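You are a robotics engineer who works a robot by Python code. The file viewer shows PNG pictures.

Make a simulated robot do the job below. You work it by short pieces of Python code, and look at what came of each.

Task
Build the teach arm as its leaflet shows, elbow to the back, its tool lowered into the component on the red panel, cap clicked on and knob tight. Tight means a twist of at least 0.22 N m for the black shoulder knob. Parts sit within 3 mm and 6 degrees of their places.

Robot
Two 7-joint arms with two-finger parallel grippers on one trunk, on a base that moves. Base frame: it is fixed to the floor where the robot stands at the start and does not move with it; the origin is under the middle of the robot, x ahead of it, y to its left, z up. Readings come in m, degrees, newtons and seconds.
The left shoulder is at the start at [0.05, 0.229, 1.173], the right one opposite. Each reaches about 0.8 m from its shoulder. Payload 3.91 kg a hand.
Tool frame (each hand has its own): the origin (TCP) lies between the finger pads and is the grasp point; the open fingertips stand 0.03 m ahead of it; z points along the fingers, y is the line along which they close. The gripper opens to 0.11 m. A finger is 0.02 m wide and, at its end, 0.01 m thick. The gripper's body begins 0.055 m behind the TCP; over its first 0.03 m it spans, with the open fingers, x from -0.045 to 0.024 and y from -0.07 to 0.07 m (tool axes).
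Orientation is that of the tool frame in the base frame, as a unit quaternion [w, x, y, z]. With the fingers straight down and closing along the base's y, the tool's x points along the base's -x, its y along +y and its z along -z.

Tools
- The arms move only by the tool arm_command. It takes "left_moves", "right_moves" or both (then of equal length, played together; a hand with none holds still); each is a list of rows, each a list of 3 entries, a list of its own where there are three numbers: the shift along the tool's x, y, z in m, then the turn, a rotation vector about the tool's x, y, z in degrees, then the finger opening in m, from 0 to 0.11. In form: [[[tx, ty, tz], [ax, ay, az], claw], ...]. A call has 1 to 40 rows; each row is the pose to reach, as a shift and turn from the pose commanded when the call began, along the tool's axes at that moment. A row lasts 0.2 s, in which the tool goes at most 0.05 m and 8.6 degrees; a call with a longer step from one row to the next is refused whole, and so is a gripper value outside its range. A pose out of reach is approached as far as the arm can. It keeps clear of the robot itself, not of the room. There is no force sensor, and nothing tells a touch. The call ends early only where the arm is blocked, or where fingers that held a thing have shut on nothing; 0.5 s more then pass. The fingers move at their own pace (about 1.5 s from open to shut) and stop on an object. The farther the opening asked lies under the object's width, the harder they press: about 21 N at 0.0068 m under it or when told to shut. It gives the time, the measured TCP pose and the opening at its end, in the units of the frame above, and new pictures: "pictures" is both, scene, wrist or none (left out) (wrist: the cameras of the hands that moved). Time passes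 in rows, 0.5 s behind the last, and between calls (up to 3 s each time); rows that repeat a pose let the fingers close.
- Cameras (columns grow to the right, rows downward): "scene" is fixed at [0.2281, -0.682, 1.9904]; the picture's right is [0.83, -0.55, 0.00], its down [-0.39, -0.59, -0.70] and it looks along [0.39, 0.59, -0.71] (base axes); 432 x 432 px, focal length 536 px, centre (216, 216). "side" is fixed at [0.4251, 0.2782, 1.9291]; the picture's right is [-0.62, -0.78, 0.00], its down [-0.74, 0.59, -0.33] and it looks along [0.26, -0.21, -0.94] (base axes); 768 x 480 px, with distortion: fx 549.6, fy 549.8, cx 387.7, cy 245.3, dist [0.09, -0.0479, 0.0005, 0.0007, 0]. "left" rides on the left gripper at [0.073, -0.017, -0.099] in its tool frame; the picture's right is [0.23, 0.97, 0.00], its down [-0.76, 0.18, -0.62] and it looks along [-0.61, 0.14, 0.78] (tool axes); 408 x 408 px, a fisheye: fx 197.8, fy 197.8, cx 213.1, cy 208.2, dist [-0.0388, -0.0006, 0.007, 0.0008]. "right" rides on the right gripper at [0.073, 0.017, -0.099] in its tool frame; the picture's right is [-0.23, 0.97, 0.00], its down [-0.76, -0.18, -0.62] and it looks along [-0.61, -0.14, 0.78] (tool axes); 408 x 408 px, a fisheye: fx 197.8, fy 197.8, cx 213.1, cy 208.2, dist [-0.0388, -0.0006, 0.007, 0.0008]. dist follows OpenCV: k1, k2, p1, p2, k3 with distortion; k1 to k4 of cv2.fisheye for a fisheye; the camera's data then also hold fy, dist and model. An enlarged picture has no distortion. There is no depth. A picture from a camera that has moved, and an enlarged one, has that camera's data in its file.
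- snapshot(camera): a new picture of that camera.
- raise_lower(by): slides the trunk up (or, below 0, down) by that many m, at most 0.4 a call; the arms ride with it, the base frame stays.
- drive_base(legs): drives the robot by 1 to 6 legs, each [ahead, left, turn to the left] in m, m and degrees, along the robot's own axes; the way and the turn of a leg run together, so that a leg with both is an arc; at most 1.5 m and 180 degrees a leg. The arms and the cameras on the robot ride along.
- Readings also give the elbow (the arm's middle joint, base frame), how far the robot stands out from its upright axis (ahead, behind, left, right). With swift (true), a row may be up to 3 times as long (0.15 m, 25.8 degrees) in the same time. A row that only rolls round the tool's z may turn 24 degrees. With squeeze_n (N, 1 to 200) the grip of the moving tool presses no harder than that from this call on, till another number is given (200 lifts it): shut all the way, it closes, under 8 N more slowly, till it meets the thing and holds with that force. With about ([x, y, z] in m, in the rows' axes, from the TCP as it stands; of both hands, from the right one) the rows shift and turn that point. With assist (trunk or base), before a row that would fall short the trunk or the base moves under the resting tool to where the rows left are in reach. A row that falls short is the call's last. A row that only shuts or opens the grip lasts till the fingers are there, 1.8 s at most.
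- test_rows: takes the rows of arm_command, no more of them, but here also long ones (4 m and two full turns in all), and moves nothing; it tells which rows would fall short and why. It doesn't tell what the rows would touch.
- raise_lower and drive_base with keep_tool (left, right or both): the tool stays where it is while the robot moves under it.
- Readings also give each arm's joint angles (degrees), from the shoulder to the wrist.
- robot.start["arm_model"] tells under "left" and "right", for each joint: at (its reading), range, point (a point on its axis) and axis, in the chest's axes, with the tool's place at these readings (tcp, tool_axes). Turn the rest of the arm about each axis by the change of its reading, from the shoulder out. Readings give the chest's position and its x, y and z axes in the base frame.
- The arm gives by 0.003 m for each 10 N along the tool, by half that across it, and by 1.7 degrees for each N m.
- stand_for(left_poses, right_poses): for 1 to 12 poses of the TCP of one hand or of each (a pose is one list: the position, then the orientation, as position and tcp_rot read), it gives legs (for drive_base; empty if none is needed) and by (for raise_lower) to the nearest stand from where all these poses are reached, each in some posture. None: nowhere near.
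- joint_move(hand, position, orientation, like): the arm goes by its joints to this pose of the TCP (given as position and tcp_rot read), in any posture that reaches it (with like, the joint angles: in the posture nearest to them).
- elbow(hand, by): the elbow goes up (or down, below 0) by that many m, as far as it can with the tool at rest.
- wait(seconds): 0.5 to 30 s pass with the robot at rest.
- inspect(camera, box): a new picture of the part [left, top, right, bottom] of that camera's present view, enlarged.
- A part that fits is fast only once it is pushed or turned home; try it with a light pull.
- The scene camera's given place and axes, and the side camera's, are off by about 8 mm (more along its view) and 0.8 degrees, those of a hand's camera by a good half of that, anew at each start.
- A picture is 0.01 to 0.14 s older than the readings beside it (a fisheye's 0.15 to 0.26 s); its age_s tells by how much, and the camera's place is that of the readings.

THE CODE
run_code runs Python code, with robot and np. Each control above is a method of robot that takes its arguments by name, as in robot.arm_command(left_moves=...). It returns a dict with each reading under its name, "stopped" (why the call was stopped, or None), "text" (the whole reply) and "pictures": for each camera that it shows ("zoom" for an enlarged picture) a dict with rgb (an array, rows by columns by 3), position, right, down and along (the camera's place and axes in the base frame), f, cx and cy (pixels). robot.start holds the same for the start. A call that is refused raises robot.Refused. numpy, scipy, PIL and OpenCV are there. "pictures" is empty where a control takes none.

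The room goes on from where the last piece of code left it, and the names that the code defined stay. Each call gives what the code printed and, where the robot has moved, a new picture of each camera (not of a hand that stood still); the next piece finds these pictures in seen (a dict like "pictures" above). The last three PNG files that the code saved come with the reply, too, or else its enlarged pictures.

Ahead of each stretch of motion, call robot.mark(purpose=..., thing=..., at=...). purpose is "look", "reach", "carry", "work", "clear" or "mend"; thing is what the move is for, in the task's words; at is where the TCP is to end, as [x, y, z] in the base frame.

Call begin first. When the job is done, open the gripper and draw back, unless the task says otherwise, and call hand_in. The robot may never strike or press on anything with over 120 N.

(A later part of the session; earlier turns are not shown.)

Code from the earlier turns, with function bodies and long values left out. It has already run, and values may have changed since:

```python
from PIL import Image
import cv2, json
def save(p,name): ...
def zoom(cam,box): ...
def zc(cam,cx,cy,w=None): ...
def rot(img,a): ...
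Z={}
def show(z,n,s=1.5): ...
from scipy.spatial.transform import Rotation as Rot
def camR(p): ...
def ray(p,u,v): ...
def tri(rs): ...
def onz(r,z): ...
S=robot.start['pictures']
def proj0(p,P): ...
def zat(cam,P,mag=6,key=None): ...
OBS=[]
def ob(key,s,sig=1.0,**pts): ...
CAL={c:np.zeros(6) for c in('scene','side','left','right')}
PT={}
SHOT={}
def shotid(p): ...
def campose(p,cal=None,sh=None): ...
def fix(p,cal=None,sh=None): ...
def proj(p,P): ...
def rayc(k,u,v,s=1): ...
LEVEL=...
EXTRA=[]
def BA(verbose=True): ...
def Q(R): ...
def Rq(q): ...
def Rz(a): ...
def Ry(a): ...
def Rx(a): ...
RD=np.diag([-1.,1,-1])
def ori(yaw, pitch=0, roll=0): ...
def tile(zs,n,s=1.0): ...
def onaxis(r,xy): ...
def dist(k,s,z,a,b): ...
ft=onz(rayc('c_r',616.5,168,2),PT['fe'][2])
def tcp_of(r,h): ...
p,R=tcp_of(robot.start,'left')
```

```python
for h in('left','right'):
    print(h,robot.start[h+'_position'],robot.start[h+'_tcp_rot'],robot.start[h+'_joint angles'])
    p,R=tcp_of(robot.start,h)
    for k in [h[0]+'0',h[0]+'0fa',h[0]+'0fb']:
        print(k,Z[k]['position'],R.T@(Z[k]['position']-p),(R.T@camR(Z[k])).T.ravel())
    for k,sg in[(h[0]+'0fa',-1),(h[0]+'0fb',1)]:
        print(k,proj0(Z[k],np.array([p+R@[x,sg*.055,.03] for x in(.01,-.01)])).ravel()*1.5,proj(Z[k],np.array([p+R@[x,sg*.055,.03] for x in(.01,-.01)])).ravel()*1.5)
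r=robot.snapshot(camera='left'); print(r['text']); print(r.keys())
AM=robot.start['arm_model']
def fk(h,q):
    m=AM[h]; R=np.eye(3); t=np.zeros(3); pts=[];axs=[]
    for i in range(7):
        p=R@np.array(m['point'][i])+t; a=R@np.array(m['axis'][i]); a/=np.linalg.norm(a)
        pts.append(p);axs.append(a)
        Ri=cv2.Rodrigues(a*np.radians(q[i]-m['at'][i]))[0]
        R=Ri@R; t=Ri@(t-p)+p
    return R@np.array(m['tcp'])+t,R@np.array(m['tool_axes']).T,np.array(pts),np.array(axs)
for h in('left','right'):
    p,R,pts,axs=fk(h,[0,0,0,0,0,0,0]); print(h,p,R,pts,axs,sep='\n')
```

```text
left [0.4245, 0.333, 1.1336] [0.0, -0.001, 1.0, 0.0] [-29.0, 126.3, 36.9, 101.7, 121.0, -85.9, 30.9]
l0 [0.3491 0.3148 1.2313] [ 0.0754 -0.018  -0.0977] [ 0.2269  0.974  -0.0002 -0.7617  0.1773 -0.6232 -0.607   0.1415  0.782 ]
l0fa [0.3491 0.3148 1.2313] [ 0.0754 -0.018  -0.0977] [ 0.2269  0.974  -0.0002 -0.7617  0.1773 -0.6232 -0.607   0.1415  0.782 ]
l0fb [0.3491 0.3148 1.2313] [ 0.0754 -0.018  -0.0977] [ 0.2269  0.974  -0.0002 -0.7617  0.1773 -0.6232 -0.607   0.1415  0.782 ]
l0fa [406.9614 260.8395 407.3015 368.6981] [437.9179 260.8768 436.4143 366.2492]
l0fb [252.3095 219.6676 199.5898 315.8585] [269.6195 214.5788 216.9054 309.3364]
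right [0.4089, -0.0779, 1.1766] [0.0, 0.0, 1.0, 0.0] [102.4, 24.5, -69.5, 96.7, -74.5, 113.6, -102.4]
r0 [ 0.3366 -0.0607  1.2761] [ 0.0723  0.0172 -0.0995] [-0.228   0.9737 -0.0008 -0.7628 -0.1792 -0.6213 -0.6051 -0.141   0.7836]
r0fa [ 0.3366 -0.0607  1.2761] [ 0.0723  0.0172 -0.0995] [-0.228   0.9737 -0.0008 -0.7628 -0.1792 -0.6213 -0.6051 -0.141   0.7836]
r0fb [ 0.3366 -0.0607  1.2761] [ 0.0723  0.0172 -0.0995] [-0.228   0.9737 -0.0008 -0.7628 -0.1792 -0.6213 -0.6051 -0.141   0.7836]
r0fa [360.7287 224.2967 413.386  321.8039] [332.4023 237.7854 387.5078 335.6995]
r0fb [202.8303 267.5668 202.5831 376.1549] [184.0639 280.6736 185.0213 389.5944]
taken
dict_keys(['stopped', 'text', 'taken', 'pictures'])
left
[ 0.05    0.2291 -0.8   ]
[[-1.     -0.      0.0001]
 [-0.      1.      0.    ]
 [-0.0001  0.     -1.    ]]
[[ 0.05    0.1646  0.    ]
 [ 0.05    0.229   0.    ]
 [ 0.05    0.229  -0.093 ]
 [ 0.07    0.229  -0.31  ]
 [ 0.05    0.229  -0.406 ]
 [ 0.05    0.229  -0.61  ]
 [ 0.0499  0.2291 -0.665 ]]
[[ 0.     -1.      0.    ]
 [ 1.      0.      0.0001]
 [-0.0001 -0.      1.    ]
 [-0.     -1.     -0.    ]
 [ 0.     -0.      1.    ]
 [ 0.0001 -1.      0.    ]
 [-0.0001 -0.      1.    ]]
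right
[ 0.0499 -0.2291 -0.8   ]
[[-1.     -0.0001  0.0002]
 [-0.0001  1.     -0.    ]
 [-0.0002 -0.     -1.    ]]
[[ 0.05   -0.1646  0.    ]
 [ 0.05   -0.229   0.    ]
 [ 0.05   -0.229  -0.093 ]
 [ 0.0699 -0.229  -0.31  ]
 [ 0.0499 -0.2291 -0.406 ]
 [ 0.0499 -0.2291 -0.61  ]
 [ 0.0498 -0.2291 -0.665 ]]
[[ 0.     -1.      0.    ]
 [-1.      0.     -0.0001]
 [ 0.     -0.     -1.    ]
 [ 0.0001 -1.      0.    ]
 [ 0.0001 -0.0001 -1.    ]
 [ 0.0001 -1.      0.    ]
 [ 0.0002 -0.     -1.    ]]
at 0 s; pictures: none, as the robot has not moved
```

```python
MOUNT={}
for h in('left','right'):
    p,R=tcp_of(robot.start,h); z=Z[h[0]+'0']; z['tcp']=(p,R)
    MOUNT[h]=(R.T@(z['position']-p),R.T@camR(z))
def tool_of(z):
    t,Rm=MOUNT[z['cam']]; R=camR(z)@Rm.T; U,_,Vt=np.linalg.svd(R); R=U@Vt
    return z['position']-R@t,R
FING=[('r0fa',[.01,-.055,.03],(326,241)),('r0fa',[-.01,-.055,.03],(380,336)),('r0fb',[.01,.055,.03],(177,282)),('r0fb',[-.01,.055,.03],(179,392)),
      ('l0fa',[.01,-.055,.03],(434,253)),('l0fb',[.01,.055,.03],(252,204)),('l0fb',[-.01,.055,.03],(201,296))]
FING=[(k,np.array(P),np.array(uv)/1.5) for k,P,uv in FING]
def e_fing(cal,sh,pt):
    r=[]
    for k,P,uv in FING:
        p,R=tool_of(Z[k]); r.append((proj0(fix(Z[k],cal,{}),p+R@P)[0]-uv)/(Z[k]['f']*0.0005/0.16))
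    return r
EXTRA[:]=[e_fing]
ob('r0fb',1.5,uh=(1099-612,297))
ob('l0fa',1.5,ep=(71,307),knob=(557,565))
ps=BA(); print(np.round(e_fing(CAL,SHOT,PT),1))
for n in ['pL','pinL','sh','fe','comp','plFL','lfBR','lfTR','rkB','rkT']: print(n,PT[n],(ps[n]*1e3).round(1))
def ik_all(h,p,R,chest,n=72):
    # all postures over the elbow's swivel; returns (margin, q, elbow)
    sg=1 if h=='left' else -1; cp,cy=np.array(chest[:3]),(chest[3] if len(chest)>3 else 0)
    C=Rz(cy); p=C.T@(np.array(p)-cp); R=C.T@R
    s=np.array([.05,.229*sg,0]); w=p-R[:,2]*.19-s; d=np.linalg.norm(w)
    e0=np.array([.02,0,-.31]); f0=np.array([-.02,0,-.30])
    qs=np.linspace(8,150,600); ds=np.array([np.linalg.norm(e0+np.array([f0[0]*np.cos(a)-f0[2]*np.sin(a),0,f0[0]*np.sin(a)+f0[2]*np.cos(a)])) for a in np.radians(qs)])
    if d>ds[0]: return []
    q4=np.interp(d,ds[::-1],qs[::-1]); w0=e0+Ry(-q4)@f0
    A=Rot.align_vectors([w/d],[w0/np.linalg.norm(w0)])[0].as_matrix()
    rng=np.array(AM[h]['range']); out=[]
    for ps_ in np.linspace(0,2*np.pi,n,endpoint=False):
        R3=Rot.from_rotvec(w/d*ps_).as_matrix()@A
        a,b,c=Rot.from_matrix(R3).as_euler('YXZ',degrees=True)
        W=(R3@Ry(-q4)).T@R@RD.T
        u,v,x=Rot.from_matrix(W).as_euler('ZYZ',degrees=True)
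        for (a_,b_,c_) in[(a,b,c),(a+180,180-b,c+180)]:
            for (u_,v_,x_) in[(u,v,x),(u+180,-v,x+180)]:
                q=(np.array([-a_,sg*b_,sg*c_,q4,sg*u_,-v_,sg*x_])+180)%360-180
                m=np.minimum(q-rng[:,0],rng[:,1]-q).min()
                out.append((m,q,cp+C@(s+R3@e0)))
    return sorted(out,key=lambda t:-t[0])
def best(h,p,R,chest,s6):
    o=[t for t in ik_all(h,p,R,chest) if np.sign(t[1][5])==s6]
    return (round(o[0][0]),o[0][1].round(),o[0][2].round(2)) if o else None
import warnings; warnings.filterwarnings('ignore')
o=ik_all('left',*tcp_of(robot.start,'left'),[0,0,1.173]); t=min(o,key=lambda t:np.abs(t[1]-AM['left']['at']).sum()); print(t)
o=ik_all('right',*tcp_of(robot.start,'right'),[0,0,1.173]); t=min(o,key=lambda t:np.abs(t[1]-AM['right']['at']).sum()); print(t)
ch=[0.29,0,1.173]
for n,p,R in[('panel+90',[.585,-.037,.88],ori(91)),('panel-90',[.585,-.037,.88],ori(-89)),('pins-90',[.69,-.074,.89],ori(-89)),('comp',[.957,-.191,.9],ori(14,30)),('comp put',[.69,-.081,.92],ori(0,30)),
  ('fore',[1.02,-.13,.875],ori(6,55,180)),('fore0',[.76,-.04,1.04],ori(0,55,180)),('fore-45',[.77,-.03,1.04],ori(-45,55,180)),('fore-90',[.777,-.02,1.0],ori(-90,55,180)),('fore-130',[.79,-.03,1.0],ori(-130,55,180))]:
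    print('R',n,best('right',p,R,ch,1),best('right',p,R,ch,-1))
for n,p,R in[('up',[.57,.15,.88],ori(-94.6)),('up',[.57,.15,.88],ori(85.4)),('up put',[.75,.03,1.03],ori(-70)),('tool',[.826,.314,.985],ori(0)),('tool put',[.7,-.09,1.15],ori(-30)),('cap',[.613,.301,.88],ori(0)),('capput',[.777,-.043,1.04],ori(-60)),('knob',[.738,.064,1.01],ori(0))]:
    print('L',n,best('left',p,R,ch,-1),best('left',p,R,ch,1))
```

```text
cost 15.855331026865738 291 outl []
scene [ 3.1 -2.6 -7.4] [ 0.06 -0.08  0.27] +- [3.6 3.1 4.8] [0.12 0.15 0.15]
side [-2.6  2.  -3.4] [-0.04  0.    0.2 ] +- [3.3 2.8 3. ] [0.15 0.18 0.15]
left [-1.8  2.6 -6.2] [-0.19 -0.15  0.2 ] +- [0.6 0.6 0.7] [0.2  0.16 0.14]
right [ 4.1 -3.   1.9] [-0.07  0.25 -0.07] +- [0.7 0.6 0.6] [0.19 0.22 0.14]
[[-0.2 -0.4]
 [ 0.4  0.4]
 [ 0.   0.2]
 [-0.2 -0.3]
 [-0.1  0. ]
 [ 0.  -0.2]
 [ 0.2  0.4]]
pL [0.5837 0.0117 0.8603] [1.7 1.3 2.4]
pinL [ 0.6895 -0.0256  0.8761] [2.1 1.5 2.4]
sh [0.7389 0.0659 0.9897] [2.1 1.3 2. ]
fe [ 1.0412 -0.1265  0.8751] [3.6 2.2 2.7]
comp [ 0.9573 -0.1905  0.8984] [3.3 2.3 2.6]
plFL [0.6433 0.1545 0.8575] [1.9 1.1 2.5]
lfBR [ 0.9437 -0.079   0.85  ] [3.7 2.3 4.2]
lfTR [ 1.0927 -0.0766  1.1114] [4.1 2.5 3.1]
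rkB [ 0.9092 -0.2299  0.8614] [3.6 2.7 3.9]
rkT [ 1.0877 -0.2283  1.0113] [4.2 2.9 3.3]
(np.float64(20.993793693756288), array([-29.4866, 126.0062,  37.6097, 101.5432, 120.6884, -86.3654,
        31.0734]), array([0.1584, 0.4726, 1.3324]))
(np.float64(1.7107536153592378), array([ 102.6195,   24.5595,  -69.8132,   96.824 ,  -74.372 ,  113.2892,
       -102.4274]), array([ 0.3312, -0.3408,  1.243 ]))
R panel+90 (9, array([ 111.,    8., -131.,  123.,  -91.,   48., -163.]), array([ 0.63, -0.25,  1.27])) (21, array([ 104.,   13., -124.,  123.,   85.,  -57.,   16.]), array([ 0.64, -0.28,  1.24]))
R panel-90 (21, array([ 104.,   13., -124.,  123.,  -95.,   57.,   16.]), array([ 0.64, -0.28,  1.24])) (9, array([ 111.,    8., -131.,  123.,   89.,  -48., -163.]), array([ 0.63, -0.25,  1.27]))
R pins-90 (37, array([  89.,   28., -106.,  107.,  -96.,   75.,  -10.]), array([ 0.62, -0.36,  1.16])) (10, array([  58.,   27.,  -70.,  107.,   64., -102.,  162.]), array([ 0.59, -0.35,  1.03]))
R comp (22, array([  92.,   27., -118.,   65.,  -92.,   40., -150.]), array([ 0.62, -0.36,  1.18])) (53, array([ 78.,  30., -89.,  65.,  70., -53.,  26.]), array([ 0.61, -0.37,  1.12]))
R comp put (17, array([ 110.,   20., -129.,  127., -126.,   64.,  -61.]), array([ 0.62, -0.32,  1.26])) (17, array([ 110.,   20., -129.,  127.,   54.,  -64.,  119.]), array([ 0.62, -0.32,  1.26]))
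R fore (20, array([  86.,   12., -127.,   53., -144.,   25.,   92.]), array([ 0.64, -0.28,  1.14])) (40, array([  71.,   17.,  -92.,   53.,   29.,  -33., -115.]), array([ 0.62, -0.3 ,  1.07]))
R fore0 (21, array([ 121.,   14., -124.,  123., -133.,   74.,  123.]), array([ 0.61, -0.29,  1.32])) (21, array([ 121.,   14., -124.,  123.,   47.,  -74.,  -57.]), array([ 0.61, -0.29,  1.32]))
R fore-45 (16, array([ 116.,   -6., -120.,   94., -102.,   99.,  139.]), array([ 0.62, -0.18,  1.3 ])) (16, array([ 116.,   -6., -120.,   94.,   78.,  -99.,  -41.]), array([ 0.62, -0.18,  1.3 ]))
R fore-90 (0, array([ 102.,  -23., -132.,   48.,  -76.,  114.,  148.]), array([ 0.62, -0.09,  1.22])) (0, array([ 102.,  -23., -132.,   48.,  104., -114.,  -32.]), array([ 0.62, -0.09,  1.22]))
R fore-130 None None
L up (8, array([  40.,   44.,  -63.,  136.,   58., -106.,  -16.]), array([0.5 , 0.43, 1.  ])) (8, array([  40.,   44.,  -63.,  136., -122.,  106.,  164.]), array([0.5 , 0.43, 1.  ]))
L up (8, array([  40.,   44.,  -63.,  136.,   58., -106.,  164.]), array([0.5 , 0.43, 1.  ])) (8, array([  40.,   44.,  -63.,  136., -122.,  106.,  -16.]), array([0.5 , 0.43, 1.  ]))
L up put (36, array([ 112.,   16., -111.,   90.,  112.,  -77.,   -2.]), array([0.62, 0.3 , 1.28])) (8, array([ 133.,    2., -139.,   90.,  -36.,   57.,  161.]), array([0.58, 0.23, 1.37]))
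L tool (34, array([ 104.,   47., -112.,   80.,  101.,  -81.,   30.]), array([0.56, 0.44, 1.22])) (23, array([  90.,   49.,  -90.,   80.,  -90.,   90., -149.]), array([0.56, 0.45, 1.17]))
L tool put (21, array([117.,  -2., -92.,  75., 117., -94.,  47.]), array([0.62, 0.2 , 1.31])) (21, array([ 117.,   -2.,  -92.,   75.,  -63.,   94., -133.]), array([0.62, 0.2 , 1.31]))
L cap (15, array([ 14.,  64., -26., 129.,  64., -98.,  46.]), array([0.39, 0.5 , 1.04])) (15, array([  14.,   64.,  -26.,  129., -116.,   98., -134.]), array([0.39, 0.5 , 1.04]))
L capput (26, array([104.,   3., -99.,  72., 105., -87.,   7.]), array([0.64, 0.23, 1.24])) (4, array([ 130.,  -13., -143.,   72.,  -23.,   62.,  166.]), array([0.58, 0.15, 1.35]))
L knob (37, array([ 110.,   23., -110.,   98.,  107.,  -76.,   70.]), array([0.62, 0.33, 1.27])) (37, array([ 110.,   23., -110.,   98.,  -73.,   76., -110.]), array([0.62, 0.33, 1.27]))
at 0 s; pictures: none, as the robot has not moved
```

```python
def boxpts(lo,hi,st=.006):
    lo,hi=np.minimum(lo,hi),np.maximum(lo,hi)
    g=[np.linspace(a,b,max(2,int((b-a)/st)+1)) for a,b in zip(lo,hi)]
    P=np.array(np.meshgrid(*g)).reshape(3,-1).T
    return P[((np.isclose(P,lo)|np.isclose(P,hi)).sum(1)>=1)]
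def boxedges(lo,hi):
    E=[]
    for ax in range(3):
        for i in(0,1):
            for j in(0,1):
                a=np.zeros(3);b=np.zeros(3); o=[k for k in range(3) if k!=ax]
                a[o[0]]=b[o[0]]=(lo,hi)[i][o[0]]; a[o[1]]=b[o[1]]=(lo,hi)[j][o[1]]; a[ax]=lo[ax]; b[ax]=hi[ax]; E.append(np.array([a,b]))
    return E
def circ(c,r,n=48):
    a=np.linspace(0,2*np.pi,n); return np.array(c)+np.c_[r*np.cos(a),r*np.sin(a),0*a]
def handboxes(h,o):
    cy=.019 if h=='right' else -.019
    B=[([-.025,-.06,-.072],[.025,.06,-.055]),([-.024,-.062,-.115],[.024,.062,-.072]),([-.05,-.02,-.11],[-.025,.02,-.07]),([.063,cy-.02,-.132],[.104,cy+.02,-.09])]
    for s in(-1,1):
        B+=[([-.01,s*o/2,.005],[.01,s*(o/2+.01),.03]),([-.012,s*o/2,-.04],[.012,s*(o/2+.015),.005]),([-.014,s*o/2,-.065],[.014,s*(o/2+.018),-.04])]
    return B
def handpts(h,o):
    P=[boxpts(*b) for b in handboxes(h,o)]
    P+=[circ([0,0,z],.042) for z in np.arange(-.15,-.114,.006)]
    P+=[circ([0,0,-.19+.055*np.sin(a)],.055*np.cos(a)) for a in np.linspace(-1.4,1.4,20)]
    return np.vstack(P)
def draw(z,curves,s=1.5,col=(0,255,0),img=None):
    im=np.array(Image.fromarray(z['rgb']).resize((int(z['rgb'].shape[1]*s),int(z['rgb'].shape[0]*s)),Image.BICUBIC)) if img is None else img
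    for c in curves:
        uv=proj(z,c)*s-.5; cv2.polylines(im,[np.round(np.clip(uv,-3e4,3e4)*16).astype(np.int32)],False,col,1,cv2.LINE_AA,4)
    return im
for n,k,h,s in[('a','s_gr','right',1.5),('b','c_gl','left',2.2),('c','s_gl','left',1.5)]:
    p,R=tcp_of(robot.start,h)
    cs=[e for b in handboxes(h,.11) for e in boxedges(*b)]+[circ([0,0,z],.042) for z in(-.15,-.115)]
    Image.fromarray(draw(Z[k],[p+c@R.T for c in cs],s)).save(n+'.png')
for n,a,b in[('k7 yellow FL',(641,606),(793,197)),('k7 top BL',(724,515),(742,110)),('duct L front',(619,755),(842,300)),('duct L back',(662,711),(818,253)),('term L',(488,819),(872,425))]:
    print(n,tri([rayc('c_back',*a,2.2),rayc('s_back',*b,1.5)]))
print('purple',tri([ray(fix(dict(S['scene'],cam='scene')),344,345),rayc('s_back',1018,477,1.5)]))
```

```text
k7 yellow FL (array([ 0.9705, -0.2489,  1.0032]), [0.0034, 0.0034])
k7 top BL (array([ 1.008 , -0.2469,  1.031 ]), [0.0003, 0.0003])
duct L front (array([ 0.954 , -0.2696,  0.9337]), [0.0007, 0.0007])
duct L back (array([ 0.9739, -0.2698,  0.9491]), [0.0003, 0.0003])
term L (array([ 0.9053, -0.2506,  0.9037]), [0.0011, 0.0011])
purple (array([ 0.8444, -0.2925,  0.8928]), [0.0003, 0.0003])
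at 0 s; pictures: a.png, b.png, c.png
```

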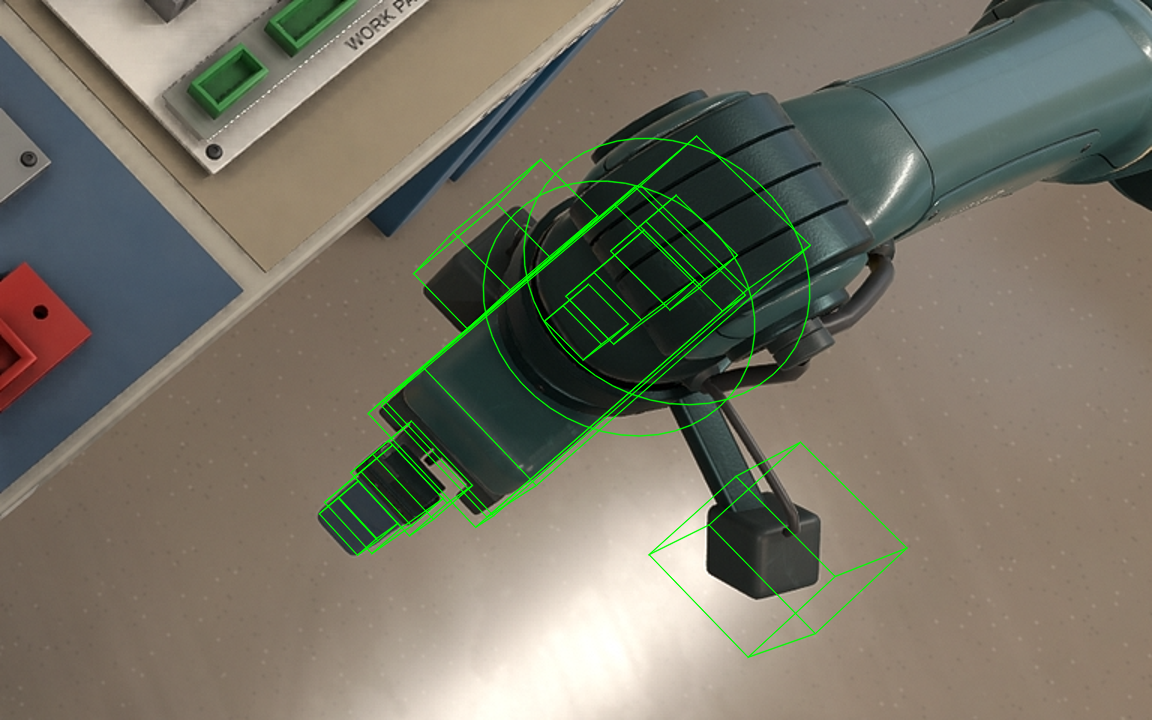

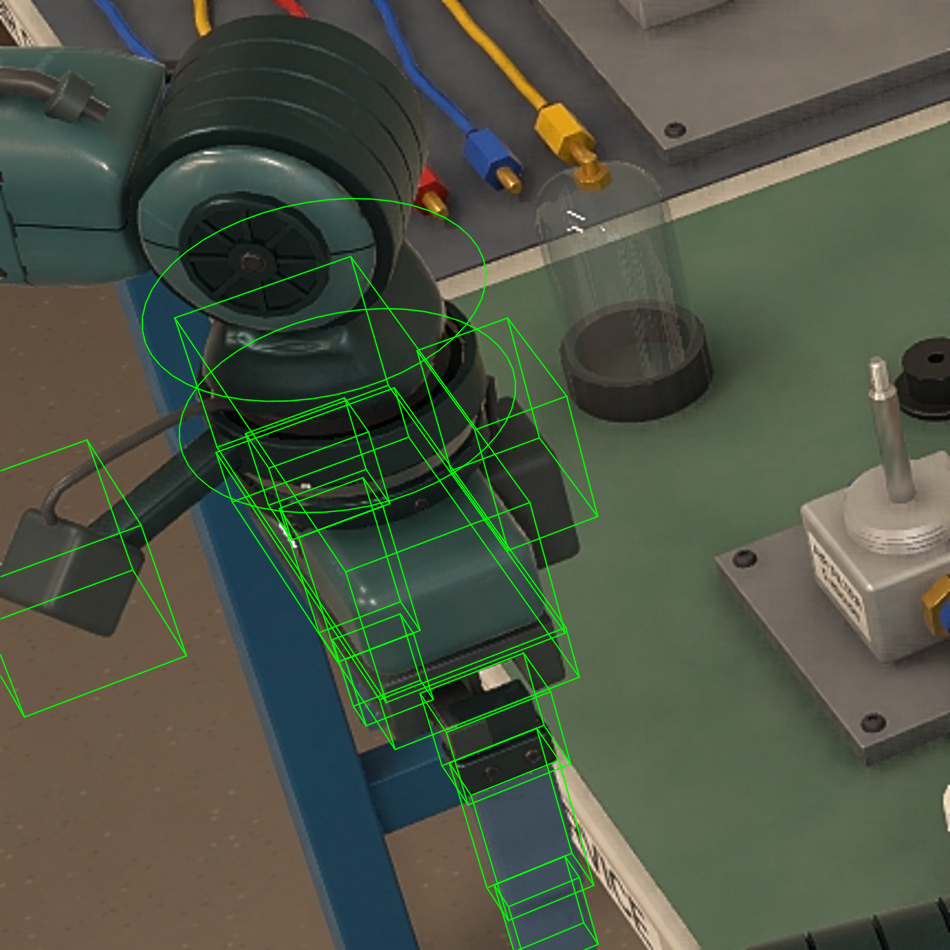

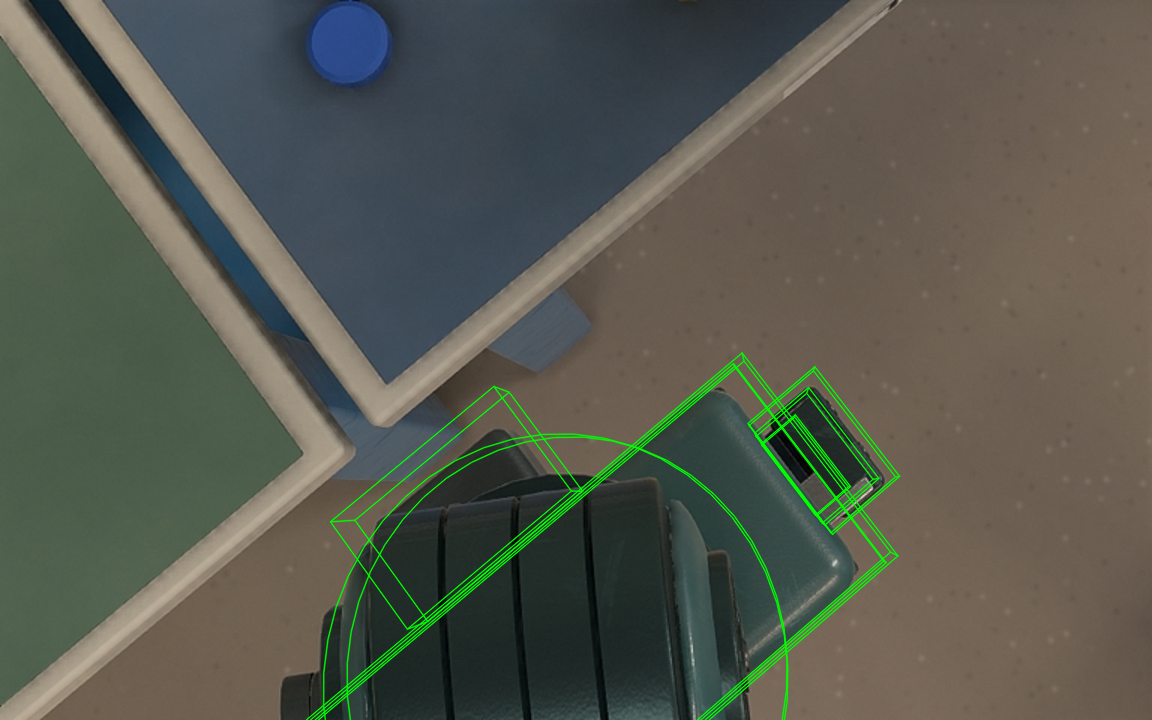

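```python
def handboxes(h,o):
    cy=.019 if h=='right' else -.019
    B=[([-.024,-.057,-.112],[.024,.057,-.055]),([-.046,-.02,-.105],[-.024,.02,-.065]),([.066,cy-.016,-.125],[.098,cy+.016,-.092]),([.03,cy-.015,-.135],[.07,cy+.008,-.11])]
    for s in(-1,1):
        B+=[([-.01,s*o/2,.005],[.01,s*(o/2+.01),.03]),([-.012,s*o/2,-.04],[.012,s*(o/2+.015),.005]),([-.013,s*o/2,-.065],[.013,s*(o/2+.016),-.04])]
    return B
for x in(.90,.97,1.0):
    print(x,robot.stand_for(right_poses=[[x,-0.229,0.985]+Q(ori(0))],left_poses=[[x,0.229,0.985]+Q(ori(0))])['text'])
def marg(h,p,R,ch):
    o=ik_all(h,p,R,ch,24); return round(o[0][0]) if o else -99
import time; t0=time.time()
E=np.array([.777,-.042,0])
for ch in [(.31,0,1.173,0),(.33,0,1.173,0),(.31,0,1.173,10),(.31,.05,1.173,10),(.30,0,1.173,15),(.30,.04,1.173,15),(.30,0,1.173,25),(.30,-.04,1.173,25),(.31,-.1,1.173,-10)]:
    row={}
    row['panel']=marg('right',[.585,-.037,.88],ori(-89),ch);row['panelL']=marg('left',[.585,-.037,.88],ori(-89),ch);row['pins']=marg('right',[.69,-.074,.89],ori(-89),ch)
    row['comp']=[marg('right',[.957,-.191,.905],ori(14,pt),ch) for pt in(0,15,30)]
    row['cput']=[marg('right',[.69,-.081,.92],ori(0,pt),ch) for pt in(0,15,30)]
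    for pt in(20,30,40):
        row['f%d'%pt]=[marg('right',[1.06,-.14,.878],ori(6,pt),ch)]+[marg('right',E+Rz(a)@[.02,0,1.04],ori(a,pt),ch) for a in(-60,-100,-156)]
    row['L']=[marg('left',p,R,ch) for p,R in[([.57,.15,.88],ori(-94.6)),([.826,.314,.985],ori(0)),([.7,-.09,1.15],ori(-30)),([.613,.301,.88],ori(0)),([.777,-.043,1.04],ori(-60))]]
    print(ch,row)
print(time.time()-t0)
```

```text
0.9 legs: [[0.375, 0.0, 0.0]]
by: 0.0
0.97 legs: [[0.375, 0.0, 0.0]]
by: 0.0
1.0 legs: [[0.375, 0.0, 0.0]]
by: 0.0
(0.31, 0, 1.173, 0) {'panel': 18, 'panelL': 29, 'pins': 32, 'comp': [24, 46, 57], 'cput': [30, 21, 13], 'f20': [-99, 31, 22, 24], 'f30': [-99, 22, 20, 16], 'f40': [25, 22, 12, 6], 'L': [4, 28, 21, 12, 28]}
(0.33, 0, 1.173, 0) {'panel': 15, 'panelL': 27, 'pins': 28, 'comp': [37, 46, 58], 'cput': [26, 17, 10], 'f20': [-99, 31, 24, 26], 'f30': [22, 22, 21, 16], 'f40': [36, 22, 13, 9], 'L': [1, 28, 22, 8, 29]}
(0.31, 0, 1.173, 10) {'panel': 11, 'panelL': 22, 'pins': 23, 'comp': [35, 49, 53], 'cput': [21, 12, 6], 'f20': [-99, 24, 21, 23], 'f30': [39, 25, 17, 19], 'f40': [51, 17, 14, 10], 'L': [12, 34, 10, 19, 14]}
(0.31, 0.05, 1.173, 10) {'panel': 5, 'panelL': 13, 'pins': 19, 'comp': [36, 48, 57], 'cput': [17, 8, 1], 'f20': [18, 27, 21, 24], 'f30': [41, 18, 18, 15], 'f40': [53, 21, 10, 12], 'L': [16, 32, -1, 18, 3]}
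(0.3, 0, 1.173, 15) {'panel': 8, 'panelL': 18, 'pins': 21, 'comp': [36, 48, 55], 'cput': [19, 10, 3], 'f20': [25, 25, 20, 25], 'f30': [45, 19, 19, 16], 'f40': [55, 18, 9, 13], 'L': [18, 31, 2, 26, 5]}
(0.3, 0.04, 1.173, 15) {'panel': 3, 'panelL': 11, 'pins': 18, 'comp': [37, 45, 57], 'cput': [16, 7, 0], 'f20': [28, 25, 22, 21], 'f30': [46, 19, 14, 17], 'f40': [56, 17, 12, 10], 'L': [20, 32, -6, 24, -4]}
(0.3, 0, 1.173, 25) {'panel': 1, 'panelL': 9, 'pins': 13, 'comp': [38, 45, 47], 'cput': [10, 2, -4], 'f20': [50, 18, 18, 20], 'f30': [61, 19, 14, 15], 'f40': [68, 12, 11, 13], 'L': [26, 26, -11, 35, -13]}
(0.3, -0.04, 1.173, 25) {'panel': 7, 'panelL': 16, 'pins': 16, 'comp': [39, 43, 47], 'cput': [14, 6, 0], 'f20': [47, 25, 22, 20], 'f30': [59, 16, 13, 21], 'f40': [65, 17, 11, 12], 'L': [24, 27, -2, 37, -4]}
(0.31, -0.1, 1.173, -10) {'panel': 18, 'panelL': 7, 'pins': 23, 'comp': [-99, 8, 26], 'cput': [24, 25, 24], 'f20': [-99, 5, 0, 0], 'f30': [-99, 1, -9, -99], 'f40': [-99, -3, -99, -99], 'L': [-5, 28, 30, 15, 29]}
1.8016107082366943
at 0 s; pictures: scene, side
```

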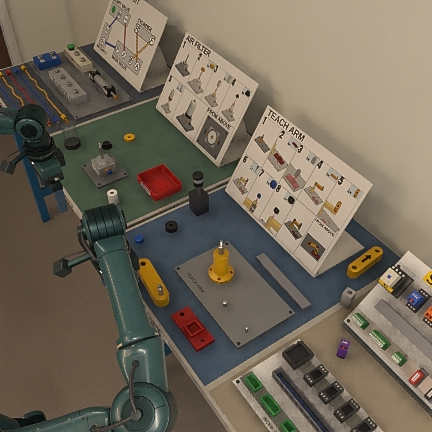

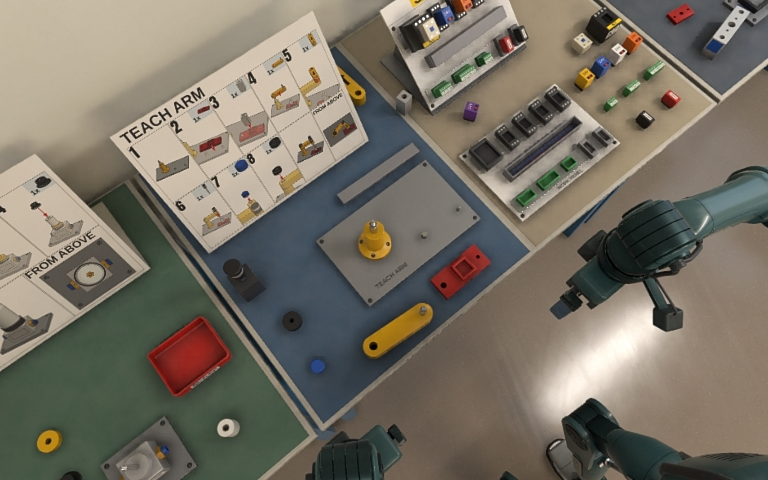

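```python
from scipy.spatial.transform import Slerp
LAST=dict(robot.start); LOG=[]
CMD={h:list(tcp_of(robot.start,h))+[0.11] for h in('left','right')}
def rv(R): return np.degrees(Rot.from_matrix(R).as_rotvec())
def plan(h,wps,smooth=0.4,start=None):
    p0,R0,o0=start or CMD[h]; T=[0];P=[p0];RR=[R0];O=[o0]
    for w in wps:
        p=np.array(w.get('p',P[-1]),float); R=w.get('R',RR[-1]); o=w.get('o',O[-1])
        T.append(T[-1]+max(np.linalg.norm(p-P[-1])/w.get('v',.18),np.linalg.norm(rv(RR[-1].T@R))/w.get('w',40),w.get('t',.02)))
        P.append(p);RR.append(R);O.append(o)
    P=np.array(P); sl=Slerp(T,Rot.from_matrix(RR)); tot=T[-1]+smooth; n=max(1,int(np.ceil(tot/.2-1e-6))); out=[]
    for t in np.arange(1,n+1)*tot/n:
        ts=np.clip(np.linspace(t-smooth,t,15),0,T[-1])
        out.append((np.array([np.interp(ts,T,P[:,i]).mean() for i in range(3)]),sl(ts).mean().as_matrix(),float(np.interp(ts,T,O).mean())))
    out[-1]=(P[-1],RR[-1],O[-1]); return out
def rows(h,path):
    p0,R0,_=CMD[h]
    return [[(R0.T@(p-p0)).tolist(),rv(R0.T@R).tolist(),float(np.clip(o,0,.11))] for p,R,o in path]
def report(r,hs=('left','right')):
    LAST.update(r)
    if r.get('stopped'): print('STOPPED',r['stopped']); print(r['text'])
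    for h in hs:
        p,R=tcp_of(r,h)
        if h in r.get('pictures',{}):
            z=dict(r['pictures'][h],cam=h); LOG.append((h,p,R,z['position'],camR(z))); R=tool_of(z)[1]
        print(h,'t',r['clock'],'p',p,'err mm',((p-CMD[h][0])*1e3).round(1),'deg',rv(R@CMD[h][1].T).round(2),'w',r[h+'_gripper_width'],'q',r[h+'_joint angles'],'elb',r[h+'_elbow'],'chest',r['chest position'])
def run(paths,**kw):
    n=max(len(v) for v in paths.values()); paths={h:v+[v[-1]]*(n-len(v)) for h,v in paths.items()}
    r=robot.arm_command(pictures='wrist',**{h+'_moves':rows(h,v) for h,v in paths.items()},**kw)
    for h,v in paths.items(): CMD[h]=list(v[-1])
    report(r,list(paths)); return r
def go(h,wps,smooth=.4,**kw): return run({h:plan(h,wps,smooth)},**kw)
def test(h,wps,smooth=.4):
    pa=plan(h,wps,smooth); n=len(pa)
    if n>40: pa=[pa[i] for i in np.linspace(0,n-1,40).round().astype(int)]
    print(n,'rows:',robot.test_rows(**{h+'_moves':rows(h,pa)})['text'])
def resync(hs=('left','right')):
    for h in hs:
        z=dict(robot.snapshot(camera=h)['pictures'][h],cam=h); p,R=tool_of(z); CMD[h][0]=p; CMD[h][1]=R
        print(h,'sync',p,(p-tcp_of(LAST,h)[0])*1e3,rv(R@tcp_of(LAST,h)[1].T))
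robot.mark(purpose='reach',thing='red panel',at=[0.585,-0.035,0.881])
r=robot.drive_base(legs=[[0.175,0,0]]); print(r['text']); LAST.update(r); resync()
```

```text
clock: 1.8
left_position: [0.5974, 0.3324, 1.133]
left_tcp_rot: [0.0, -0.001, 1.0, 0.0]
left_gripper_width: 0.1098
left_joint angles: [-29.0, 126.3, 36.9, 101.7, 121.0, -85.9, 30.9]
left_elbow: [0.3332, 0.4714, 1.3341]
right_position: [0.5831, -0.0779, 1.1765]
right_tcp_rot: [0.0, 0.0, 1.0, 0.0]
right_gripper_width: 0.11
right_joint angles: [102.4, 24.4, -69.5, 96.7, -74.5, 113.6, -102.4]
right_elbow: [0.5049, -0.3379, 1.2408]
trunk travel left (down, up): [-0.393, 0.11]
robot x, y, heading: [0.1707, -0.001, -0.0]
stands out: [0.471, 0.295, 0.545, 0.407]
chest position: [0.1735, -0.0002, 1.1742]
chest axes: [[1.0, 0.0, -0.0006], [0.0, 1.0, 0.0], [0.0006, 0.0, 1.0]]
left sync [0.5999 0.333  1.133 ] [2.5044 0.5898 0.0202] [ 0.0252 -0.0092  0.0356]
right sync [ 0.5827 -0.0772  1.1762] [-0.4026  0.7126 -0.3411] [-0.0474 -0.1145 -0.0041]
at 2 s; pictures: scene, right, left, side
```

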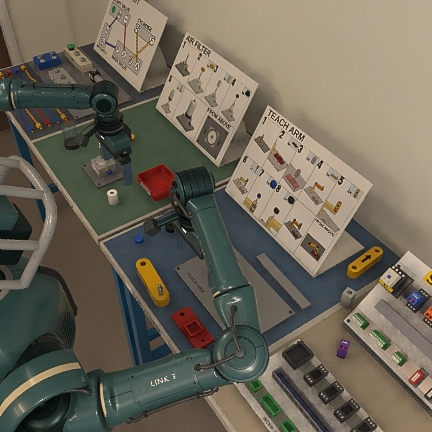

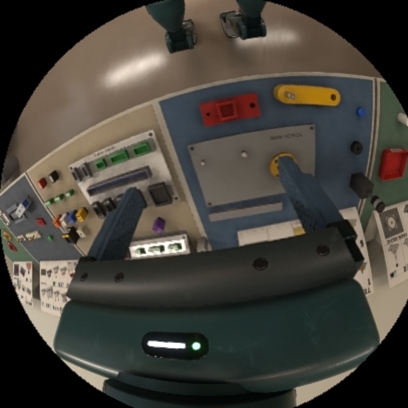

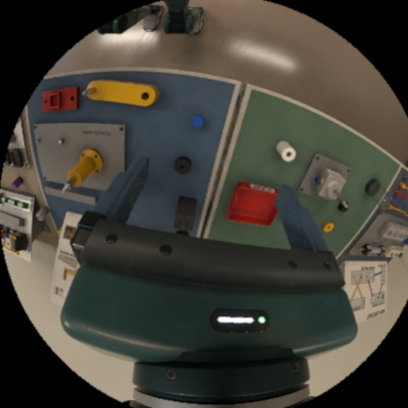

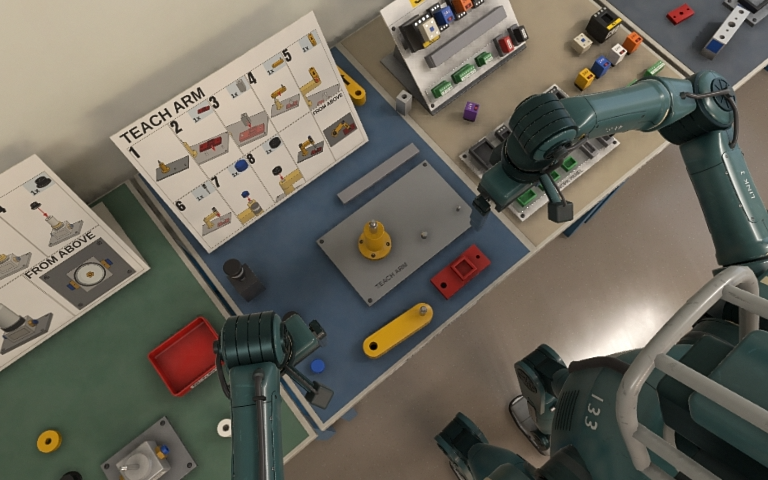

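```python
for h,sg in(('left',-1),('right',1)):
    a=np.radians(13.15)*sg;t=np.radians(38.5)
    al=np.array([-np.sin(t)*np.cos(a),-np.sin(t)*np.sin(a),np.cos(t)]); ri=np.array([-np.sin(a),np.cos(a),0])
    MOUNT[h]=(np.array([.073,.017*sg,-.099]),np.c_[ri,np.cross(al,ri),al])
def orth(R):
    U,_,Vt=np.linalg.svd(R); return U@Vt
def fkw(h,r):
    p,R,_,_=fk(h,r[h+'_joint angles']); C=orth(np.array(r['chest axes']).T)
    return np.array(r['chest position'])+C@p,C@orth(R)
def est(h,r,z,verbose=False):
    L=[tcp_of(r,h),tool_of(dict(z,cam=h)),fkw(h,r)]
    p=np.mean([l[0] for l in L],0); R=Rot.from_matrix([l[1] for l in L]).mean().as_matrix()
    if verbose: print(h,p,[((l[0]-p)*1e3).round(1) for l in L],[rv(l[1]@R.T).round(2) for l in L])
    return p,R
def setpose(z,p,R):
    t,Rm=MOUNT[z['cam']]; C=R@Rm; z.update(position=p+R@t,right=C[:,0],down=C[:,1],along=C[:,2]); return z
for h in('left','right'):
    p,R=est(h,robot.start,robot.start['pictures'][h],True)
    for k,z in Z.items():
        if z['cam']==h: setpose(z,p,R)
    est(h,LAST,seen[h],True)
def now(h,verbose=False): return est(h,LAST,robot.snapshot(camera=h)['pictures'][h],verbose)
def zat(cam,P,mag=6,key=None):
    hand=cam in('left','right')
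    p=dict(robot.snapshot(camera=cam)['pictures'][cam] if hand else S[cam],cam=cam)
    u,v=proj(p,np.array(P,float))[0]
    H,W=p['rgb'].shape[:2]; w,h=W/mag,H/mag
    u=np.clip(u,w/2,W-w/2); v=np.clip(v,h/2,H-h/2)
    z=zoom(cam,[u-w/2,v-h/2,u+w/2,v+h/2]); z['cam']=cam
    if hand: setpose(z,*est(cam,LAST,p))
    if key: Z[key]=z
    return z
def resync(hs=('left','right')):
    for h in hs: CMD[h][0],CMD[h][1]=now(h,True)
resync(); SHOT.clear(); ps=BA()
tile([zat('right',[.585,-.035,.86],5,'r1a'),zat('right',[.73,-.08,.86],4.5,'r1b')],'a',2)
tile([zat('right',[.63,.14,.87],4,'r1c'),zat('left',[.62,.13,.87],4,'l1a')],'b',2)
tile([zat('left',[.70,.0,.9],4,'l1b'),zat('left',[.70,.3,.86],4,'l1c')],'c',2)
```

```text
left [0.4236 0.3323 1.1331] [array([0.9, 0.7, 0.5]), array([-1.5, -0.3, -0.8]), array([ 0.6, -0.4,  0.3])] [array([-0.  ,  0.05,  0.03]), array([ 0.02, -0.  , -0.01]), array([-0.02, -0.04, -0.03])]
left [0.5976 0.3322 1.1331] [array([-0.2,  0.2, -0.1]), array([-0. , -0.3, -1.3]), array([0.2, 0.2, 1.4])] [array([-0.01,  0.04,  0.02]), array([ 0.04, -0.02,  0.02]), array([-0.03, -0.01, -0.04])]
right [ 0.4092 -0.0782  1.1768] [array([-0.3,  0.3, -0.2]), array([0.3, 0.6, 0.1]), array([-0. , -0.9,  0.1])] [array([-0.01, -0.05,  0.03]), array([0.05, 0.02, 0.  ]), array([-0.04,  0.03, -0.04])]
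right [ 0.583  -0.0776  1.177 ] [array([ 0.1, -0.3, -0.5]), array([ 0.3,  0.7, -0.4]), array([-0.5, -0.4,  0.9])] [array([ 0.01, -0.03,  0.  ]), array([ 0.03, -0.06, -0.03]), array([-0.04,  0.09,  0.03])]
left [0.5976 0.3322 1.1331] [array([-0.2,  0.2, -0.1]), array([-0. , -0.3, -1.3]), array([0.2, 0.2, 1.4])] [array([-0.01,  0.04,  0.02]), array([ 0.04, -0.02,  0.02]), array([-0.03, -0.01, -0.04])]
right [ 0.583  -0.0776  1.177 ] [array([ 0.1, -0.3, -0.5]), array([ 0.3,  0.7, -0.4]), array([-0.5, -0.4,  0.9])] [array([ 0.01, -0.03,  0.  ]), array([ 0.03, -0.06, -0.03]), array([-0.04,  0.09,  0.03])]
cost 15.647244673185375 291 outl []
scene [ 3.2 -2.3 -7.4] [ 0.05 -0.09  0.25] +- [3.6 3.1 4.8] [0.12 0.15 0.15]
side [-2.1  2.2 -2.9] [-0.04  0.01  0.18] +- [3.3 2.8 3. ] [0.15 0.18 0.15]
left [-2.4 -0.1 -6.7] [-0.23 -0.14  0.17] +- [0.6 0.6 0.7] [0.2  0.16 0.14]
right [ 4.6 -2.1  1.9] [ 0.03  0.24 -0.07] +- [0.7 0.6 0.6] [0.19 0.22 0.14]
at 2 s; pictures: a.png, b.png, c.png
```

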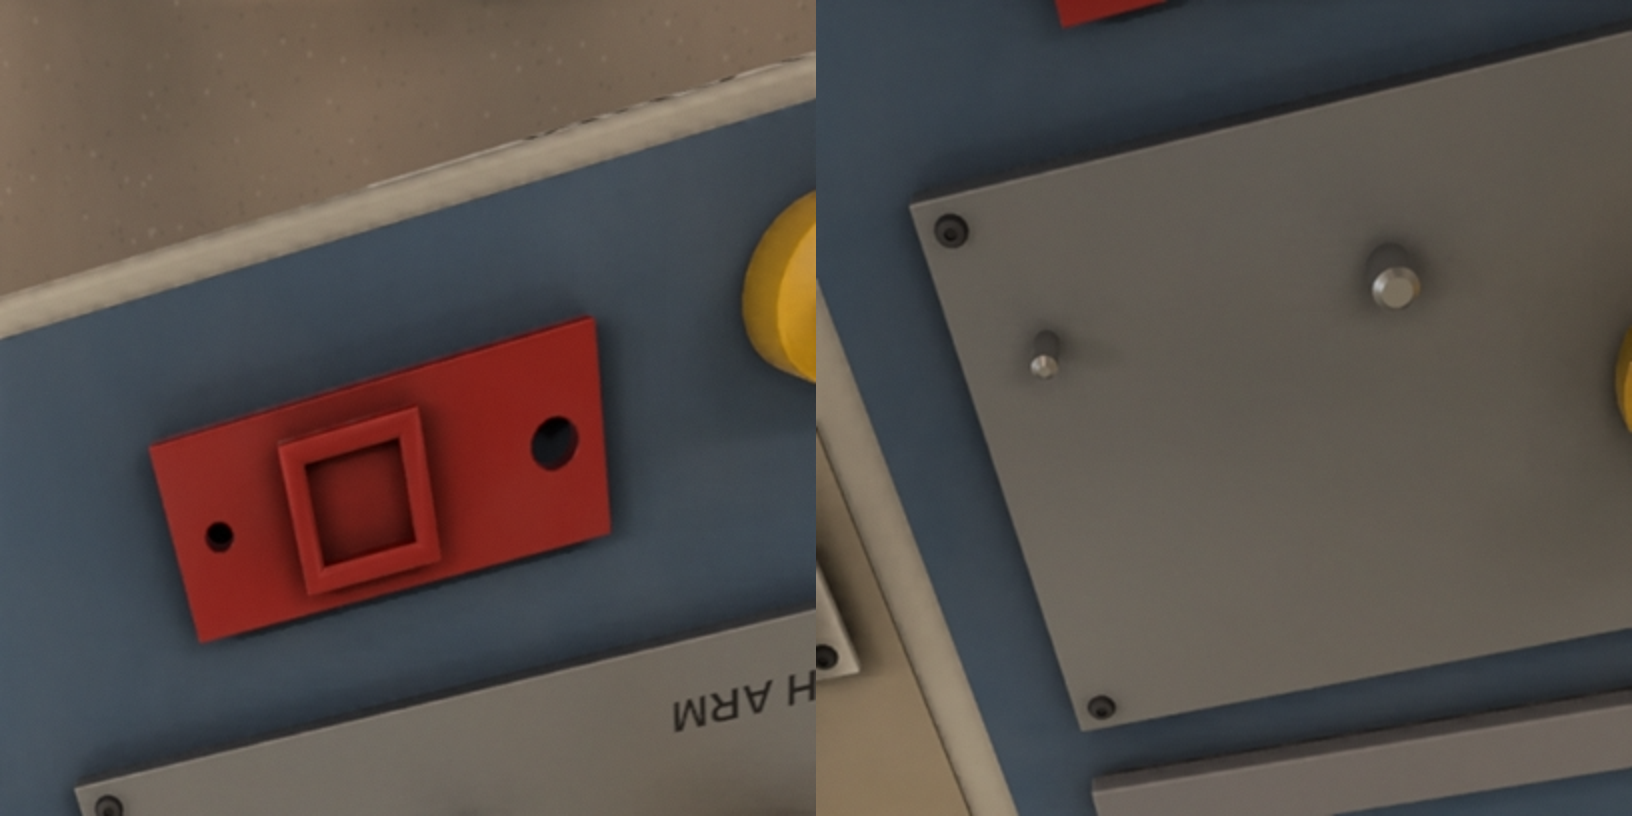

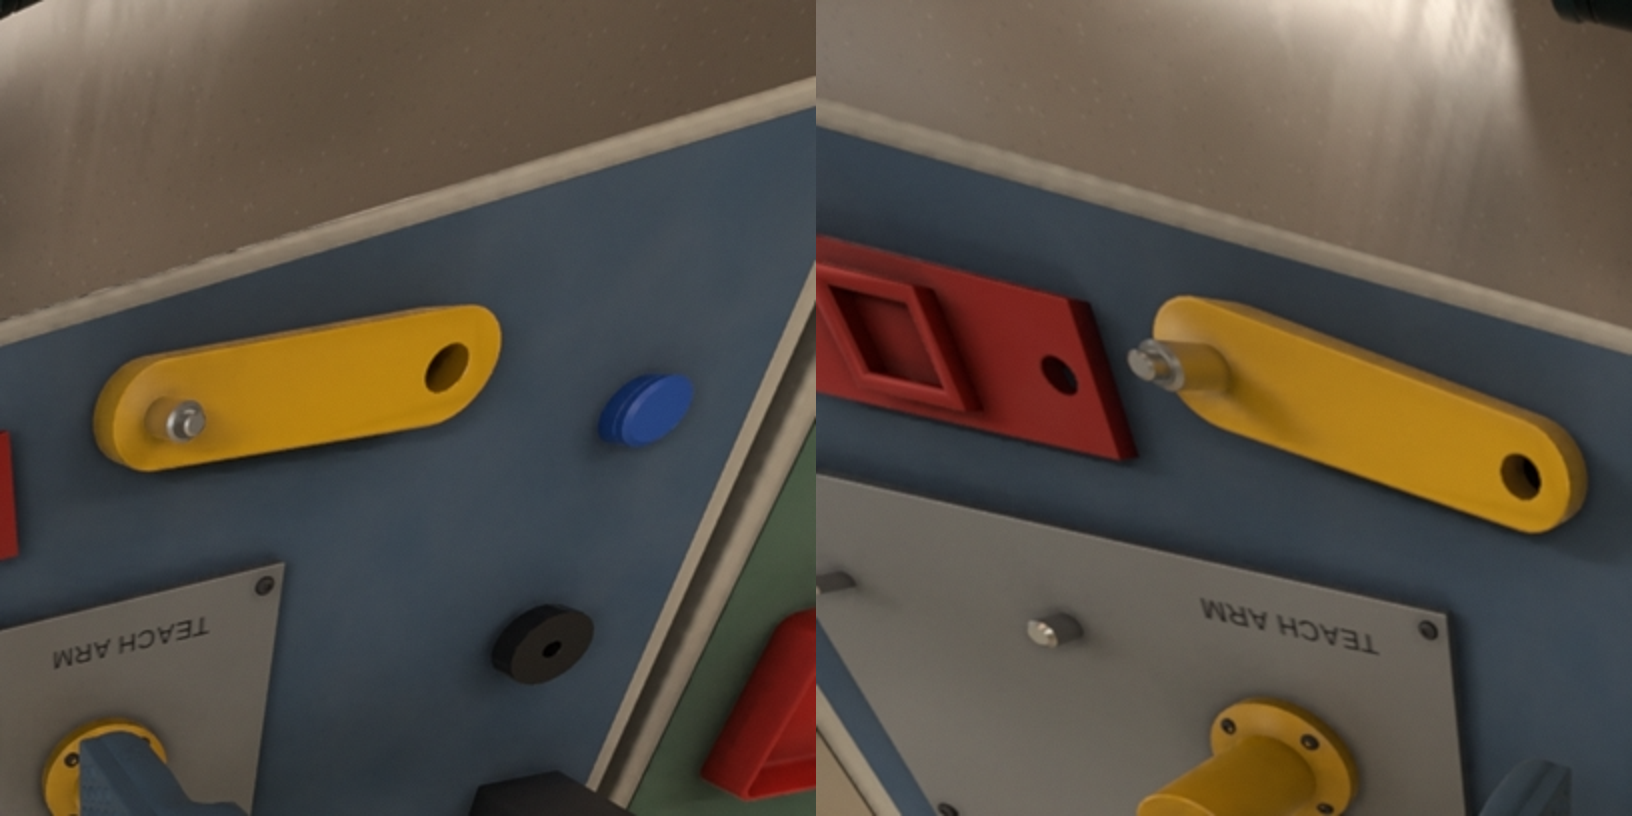

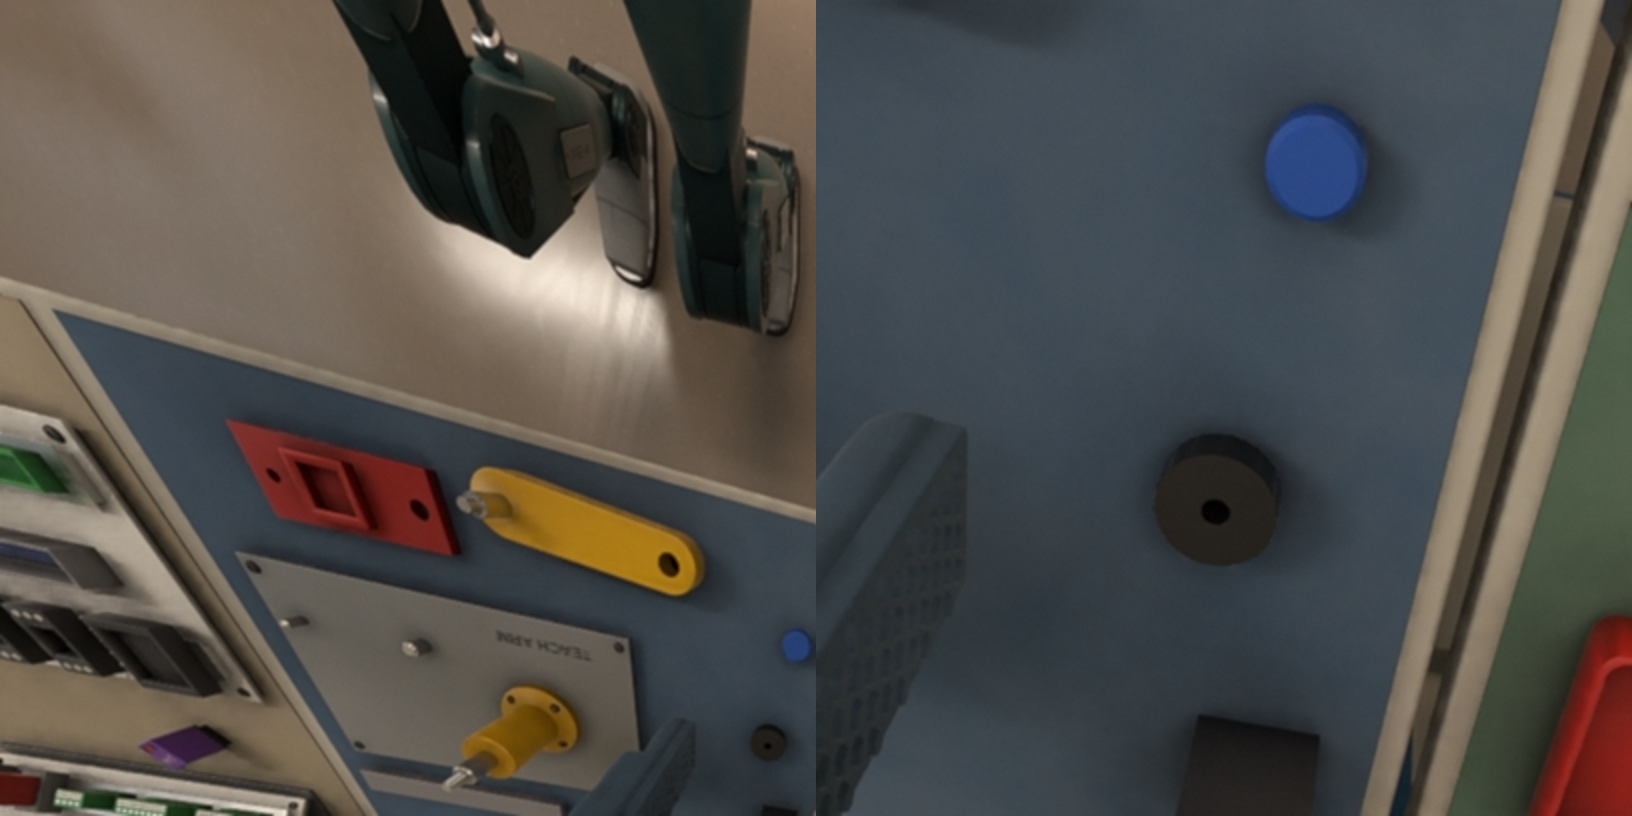

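```python
def ob2(key,s,x0,sig=1.0,**pts): ob(key,s,sig,**{n:(u-x0,v) for n,(u,v) in pts.items()})
ob('r1a',2,pL=(555,443),pS=(219,536.5),pBL=(611,533),pBR=(200,643),pFR=(150,448),pFL=(595,321),kFL=(418,408),kBL=(440,561),kFR=(278,444),kBR=(309,595))
ob2('r1b',2,816,scFR=(951.5,231.5),pinS=(1043.5,368),pinL=(1396,289.5),scBR=(1101.5,708.5),plFR=(910,207))
ob('r1c',2,uh=(447,367.5),ep=(191,419),cap=(658,408),knob=(551,649),scFL=(265,586),plFL=(285,563))
ob2('l1a',2,816,uh=(1520.5,477),ep=(1139,360),pL=(1059,375),scFL=(1428,630),f2=(1310,743),f3=(1228,726),f1=(1325,808),pinL=(1039,633))
ob('l1b',2,scFR=(252.5,567),scBR=(359,745),sh=(450,783),pS=(273.5,475))
ob2('l1c',2,816,cap=(1315,167.5),knob=(1215.5,512))
ps=BA()
for n in ['pL','pS','pinL','pinS','sh','fe','comp','plFL','uh','hFRb']: print(n,PT[n],(ps[n]*1e3).round(1))
def yawof(v): return float(np.degrees(np.arctan2(v[1],v[0])))
print('panel yaw',yawof(PT['pS']-PT['pL']),'pins',yawof(PT['pinS']-PT['pinL']),np.linalg.norm(PT['pS']-PT['pL']),np.linalg.norm(PT['pinS']-PT['pinL']))
print('panel bottom',onaxis(rayc('c_panel',476,732,2),PT['pFR']),'plate bottom',onaxis(rayc('c_pins',442,790,2),PT['plFR']),'w',np.linalg.norm(PT['pFR']-PT['pBR']))
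pc=(PT['pL']+PT['pS'])/2; ya=yawof(PT['pS']-PT['pL'])
test('right',[dict(p=[pc[0],pc[1],.93],R=ori(ya),o=.075),dict(p=[pc[0],pc[1],.882])])
```

```text
cost 34.779699531871096 376 outl [('r1c', 'ep', array([1.7, 2.1]))]
scene [  4.5  -2.1 -11.7] [ 0.08 -0.05  0.19] +- [3.1 2.9 3. ] [0.12 0.13 0.12]
side [-2.3  1.9 -5.7] [ 0.02 -0.07  0.17] +- [3.  2.6 1.8] [0.14 0.16 0.11]
left [-2.7 -0.5 -6.6] [-0.35 -0.03  0.19] +- [0.5 0.5 0.7] [0.17 0.12 0.11]
right [ 4.9 -2.3  1.9] [-0.04  0.14 -0.1 ] +- [0.5 0.5 0.6] [0.16 0.14 0.11]
pL [0.5856 0.0109 0.8581] [0.9 0.7 1.4]
pS [ 0.5876 -0.0835  0.8581] [1.  0.8 1.4]
pinL [ 0.6918 -0.0265  0.8738] [1.1 0.8 1.5]
pinS [ 0.6926 -0.1207  0.8738] [1.2 1.  1.5]
sh [0.7414 0.0655 0.9878] [1.1 0.8 1.3]
fe [ 1.0453 -0.1275  0.8734] [1.9 1.4 2. ]
comp [ 0.9611 -0.1919  0.8967] [1.7 1.4 1.8]
plFL [0.6454 0.1544 0.8554] [1.  0.7 1.5]
uh [0.5758 0.1984 0.8765] [0.9 0.6 1.5]
hFRb [0.8078 0.2947 0.8457] [1.5 0.9 1.9]
panel yaw -88.81077786852455 pins -89.47294087580103 0.09439537610631746 0.09422074934352634
panel bottom [ 0.5619 -0.0967  0.8466] plate bottom [ 0.6484 -0.1461  0.8462] w 0.05178519193955353
15 rows: every row is in reach
at 2 s; pictures: scene, side
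```

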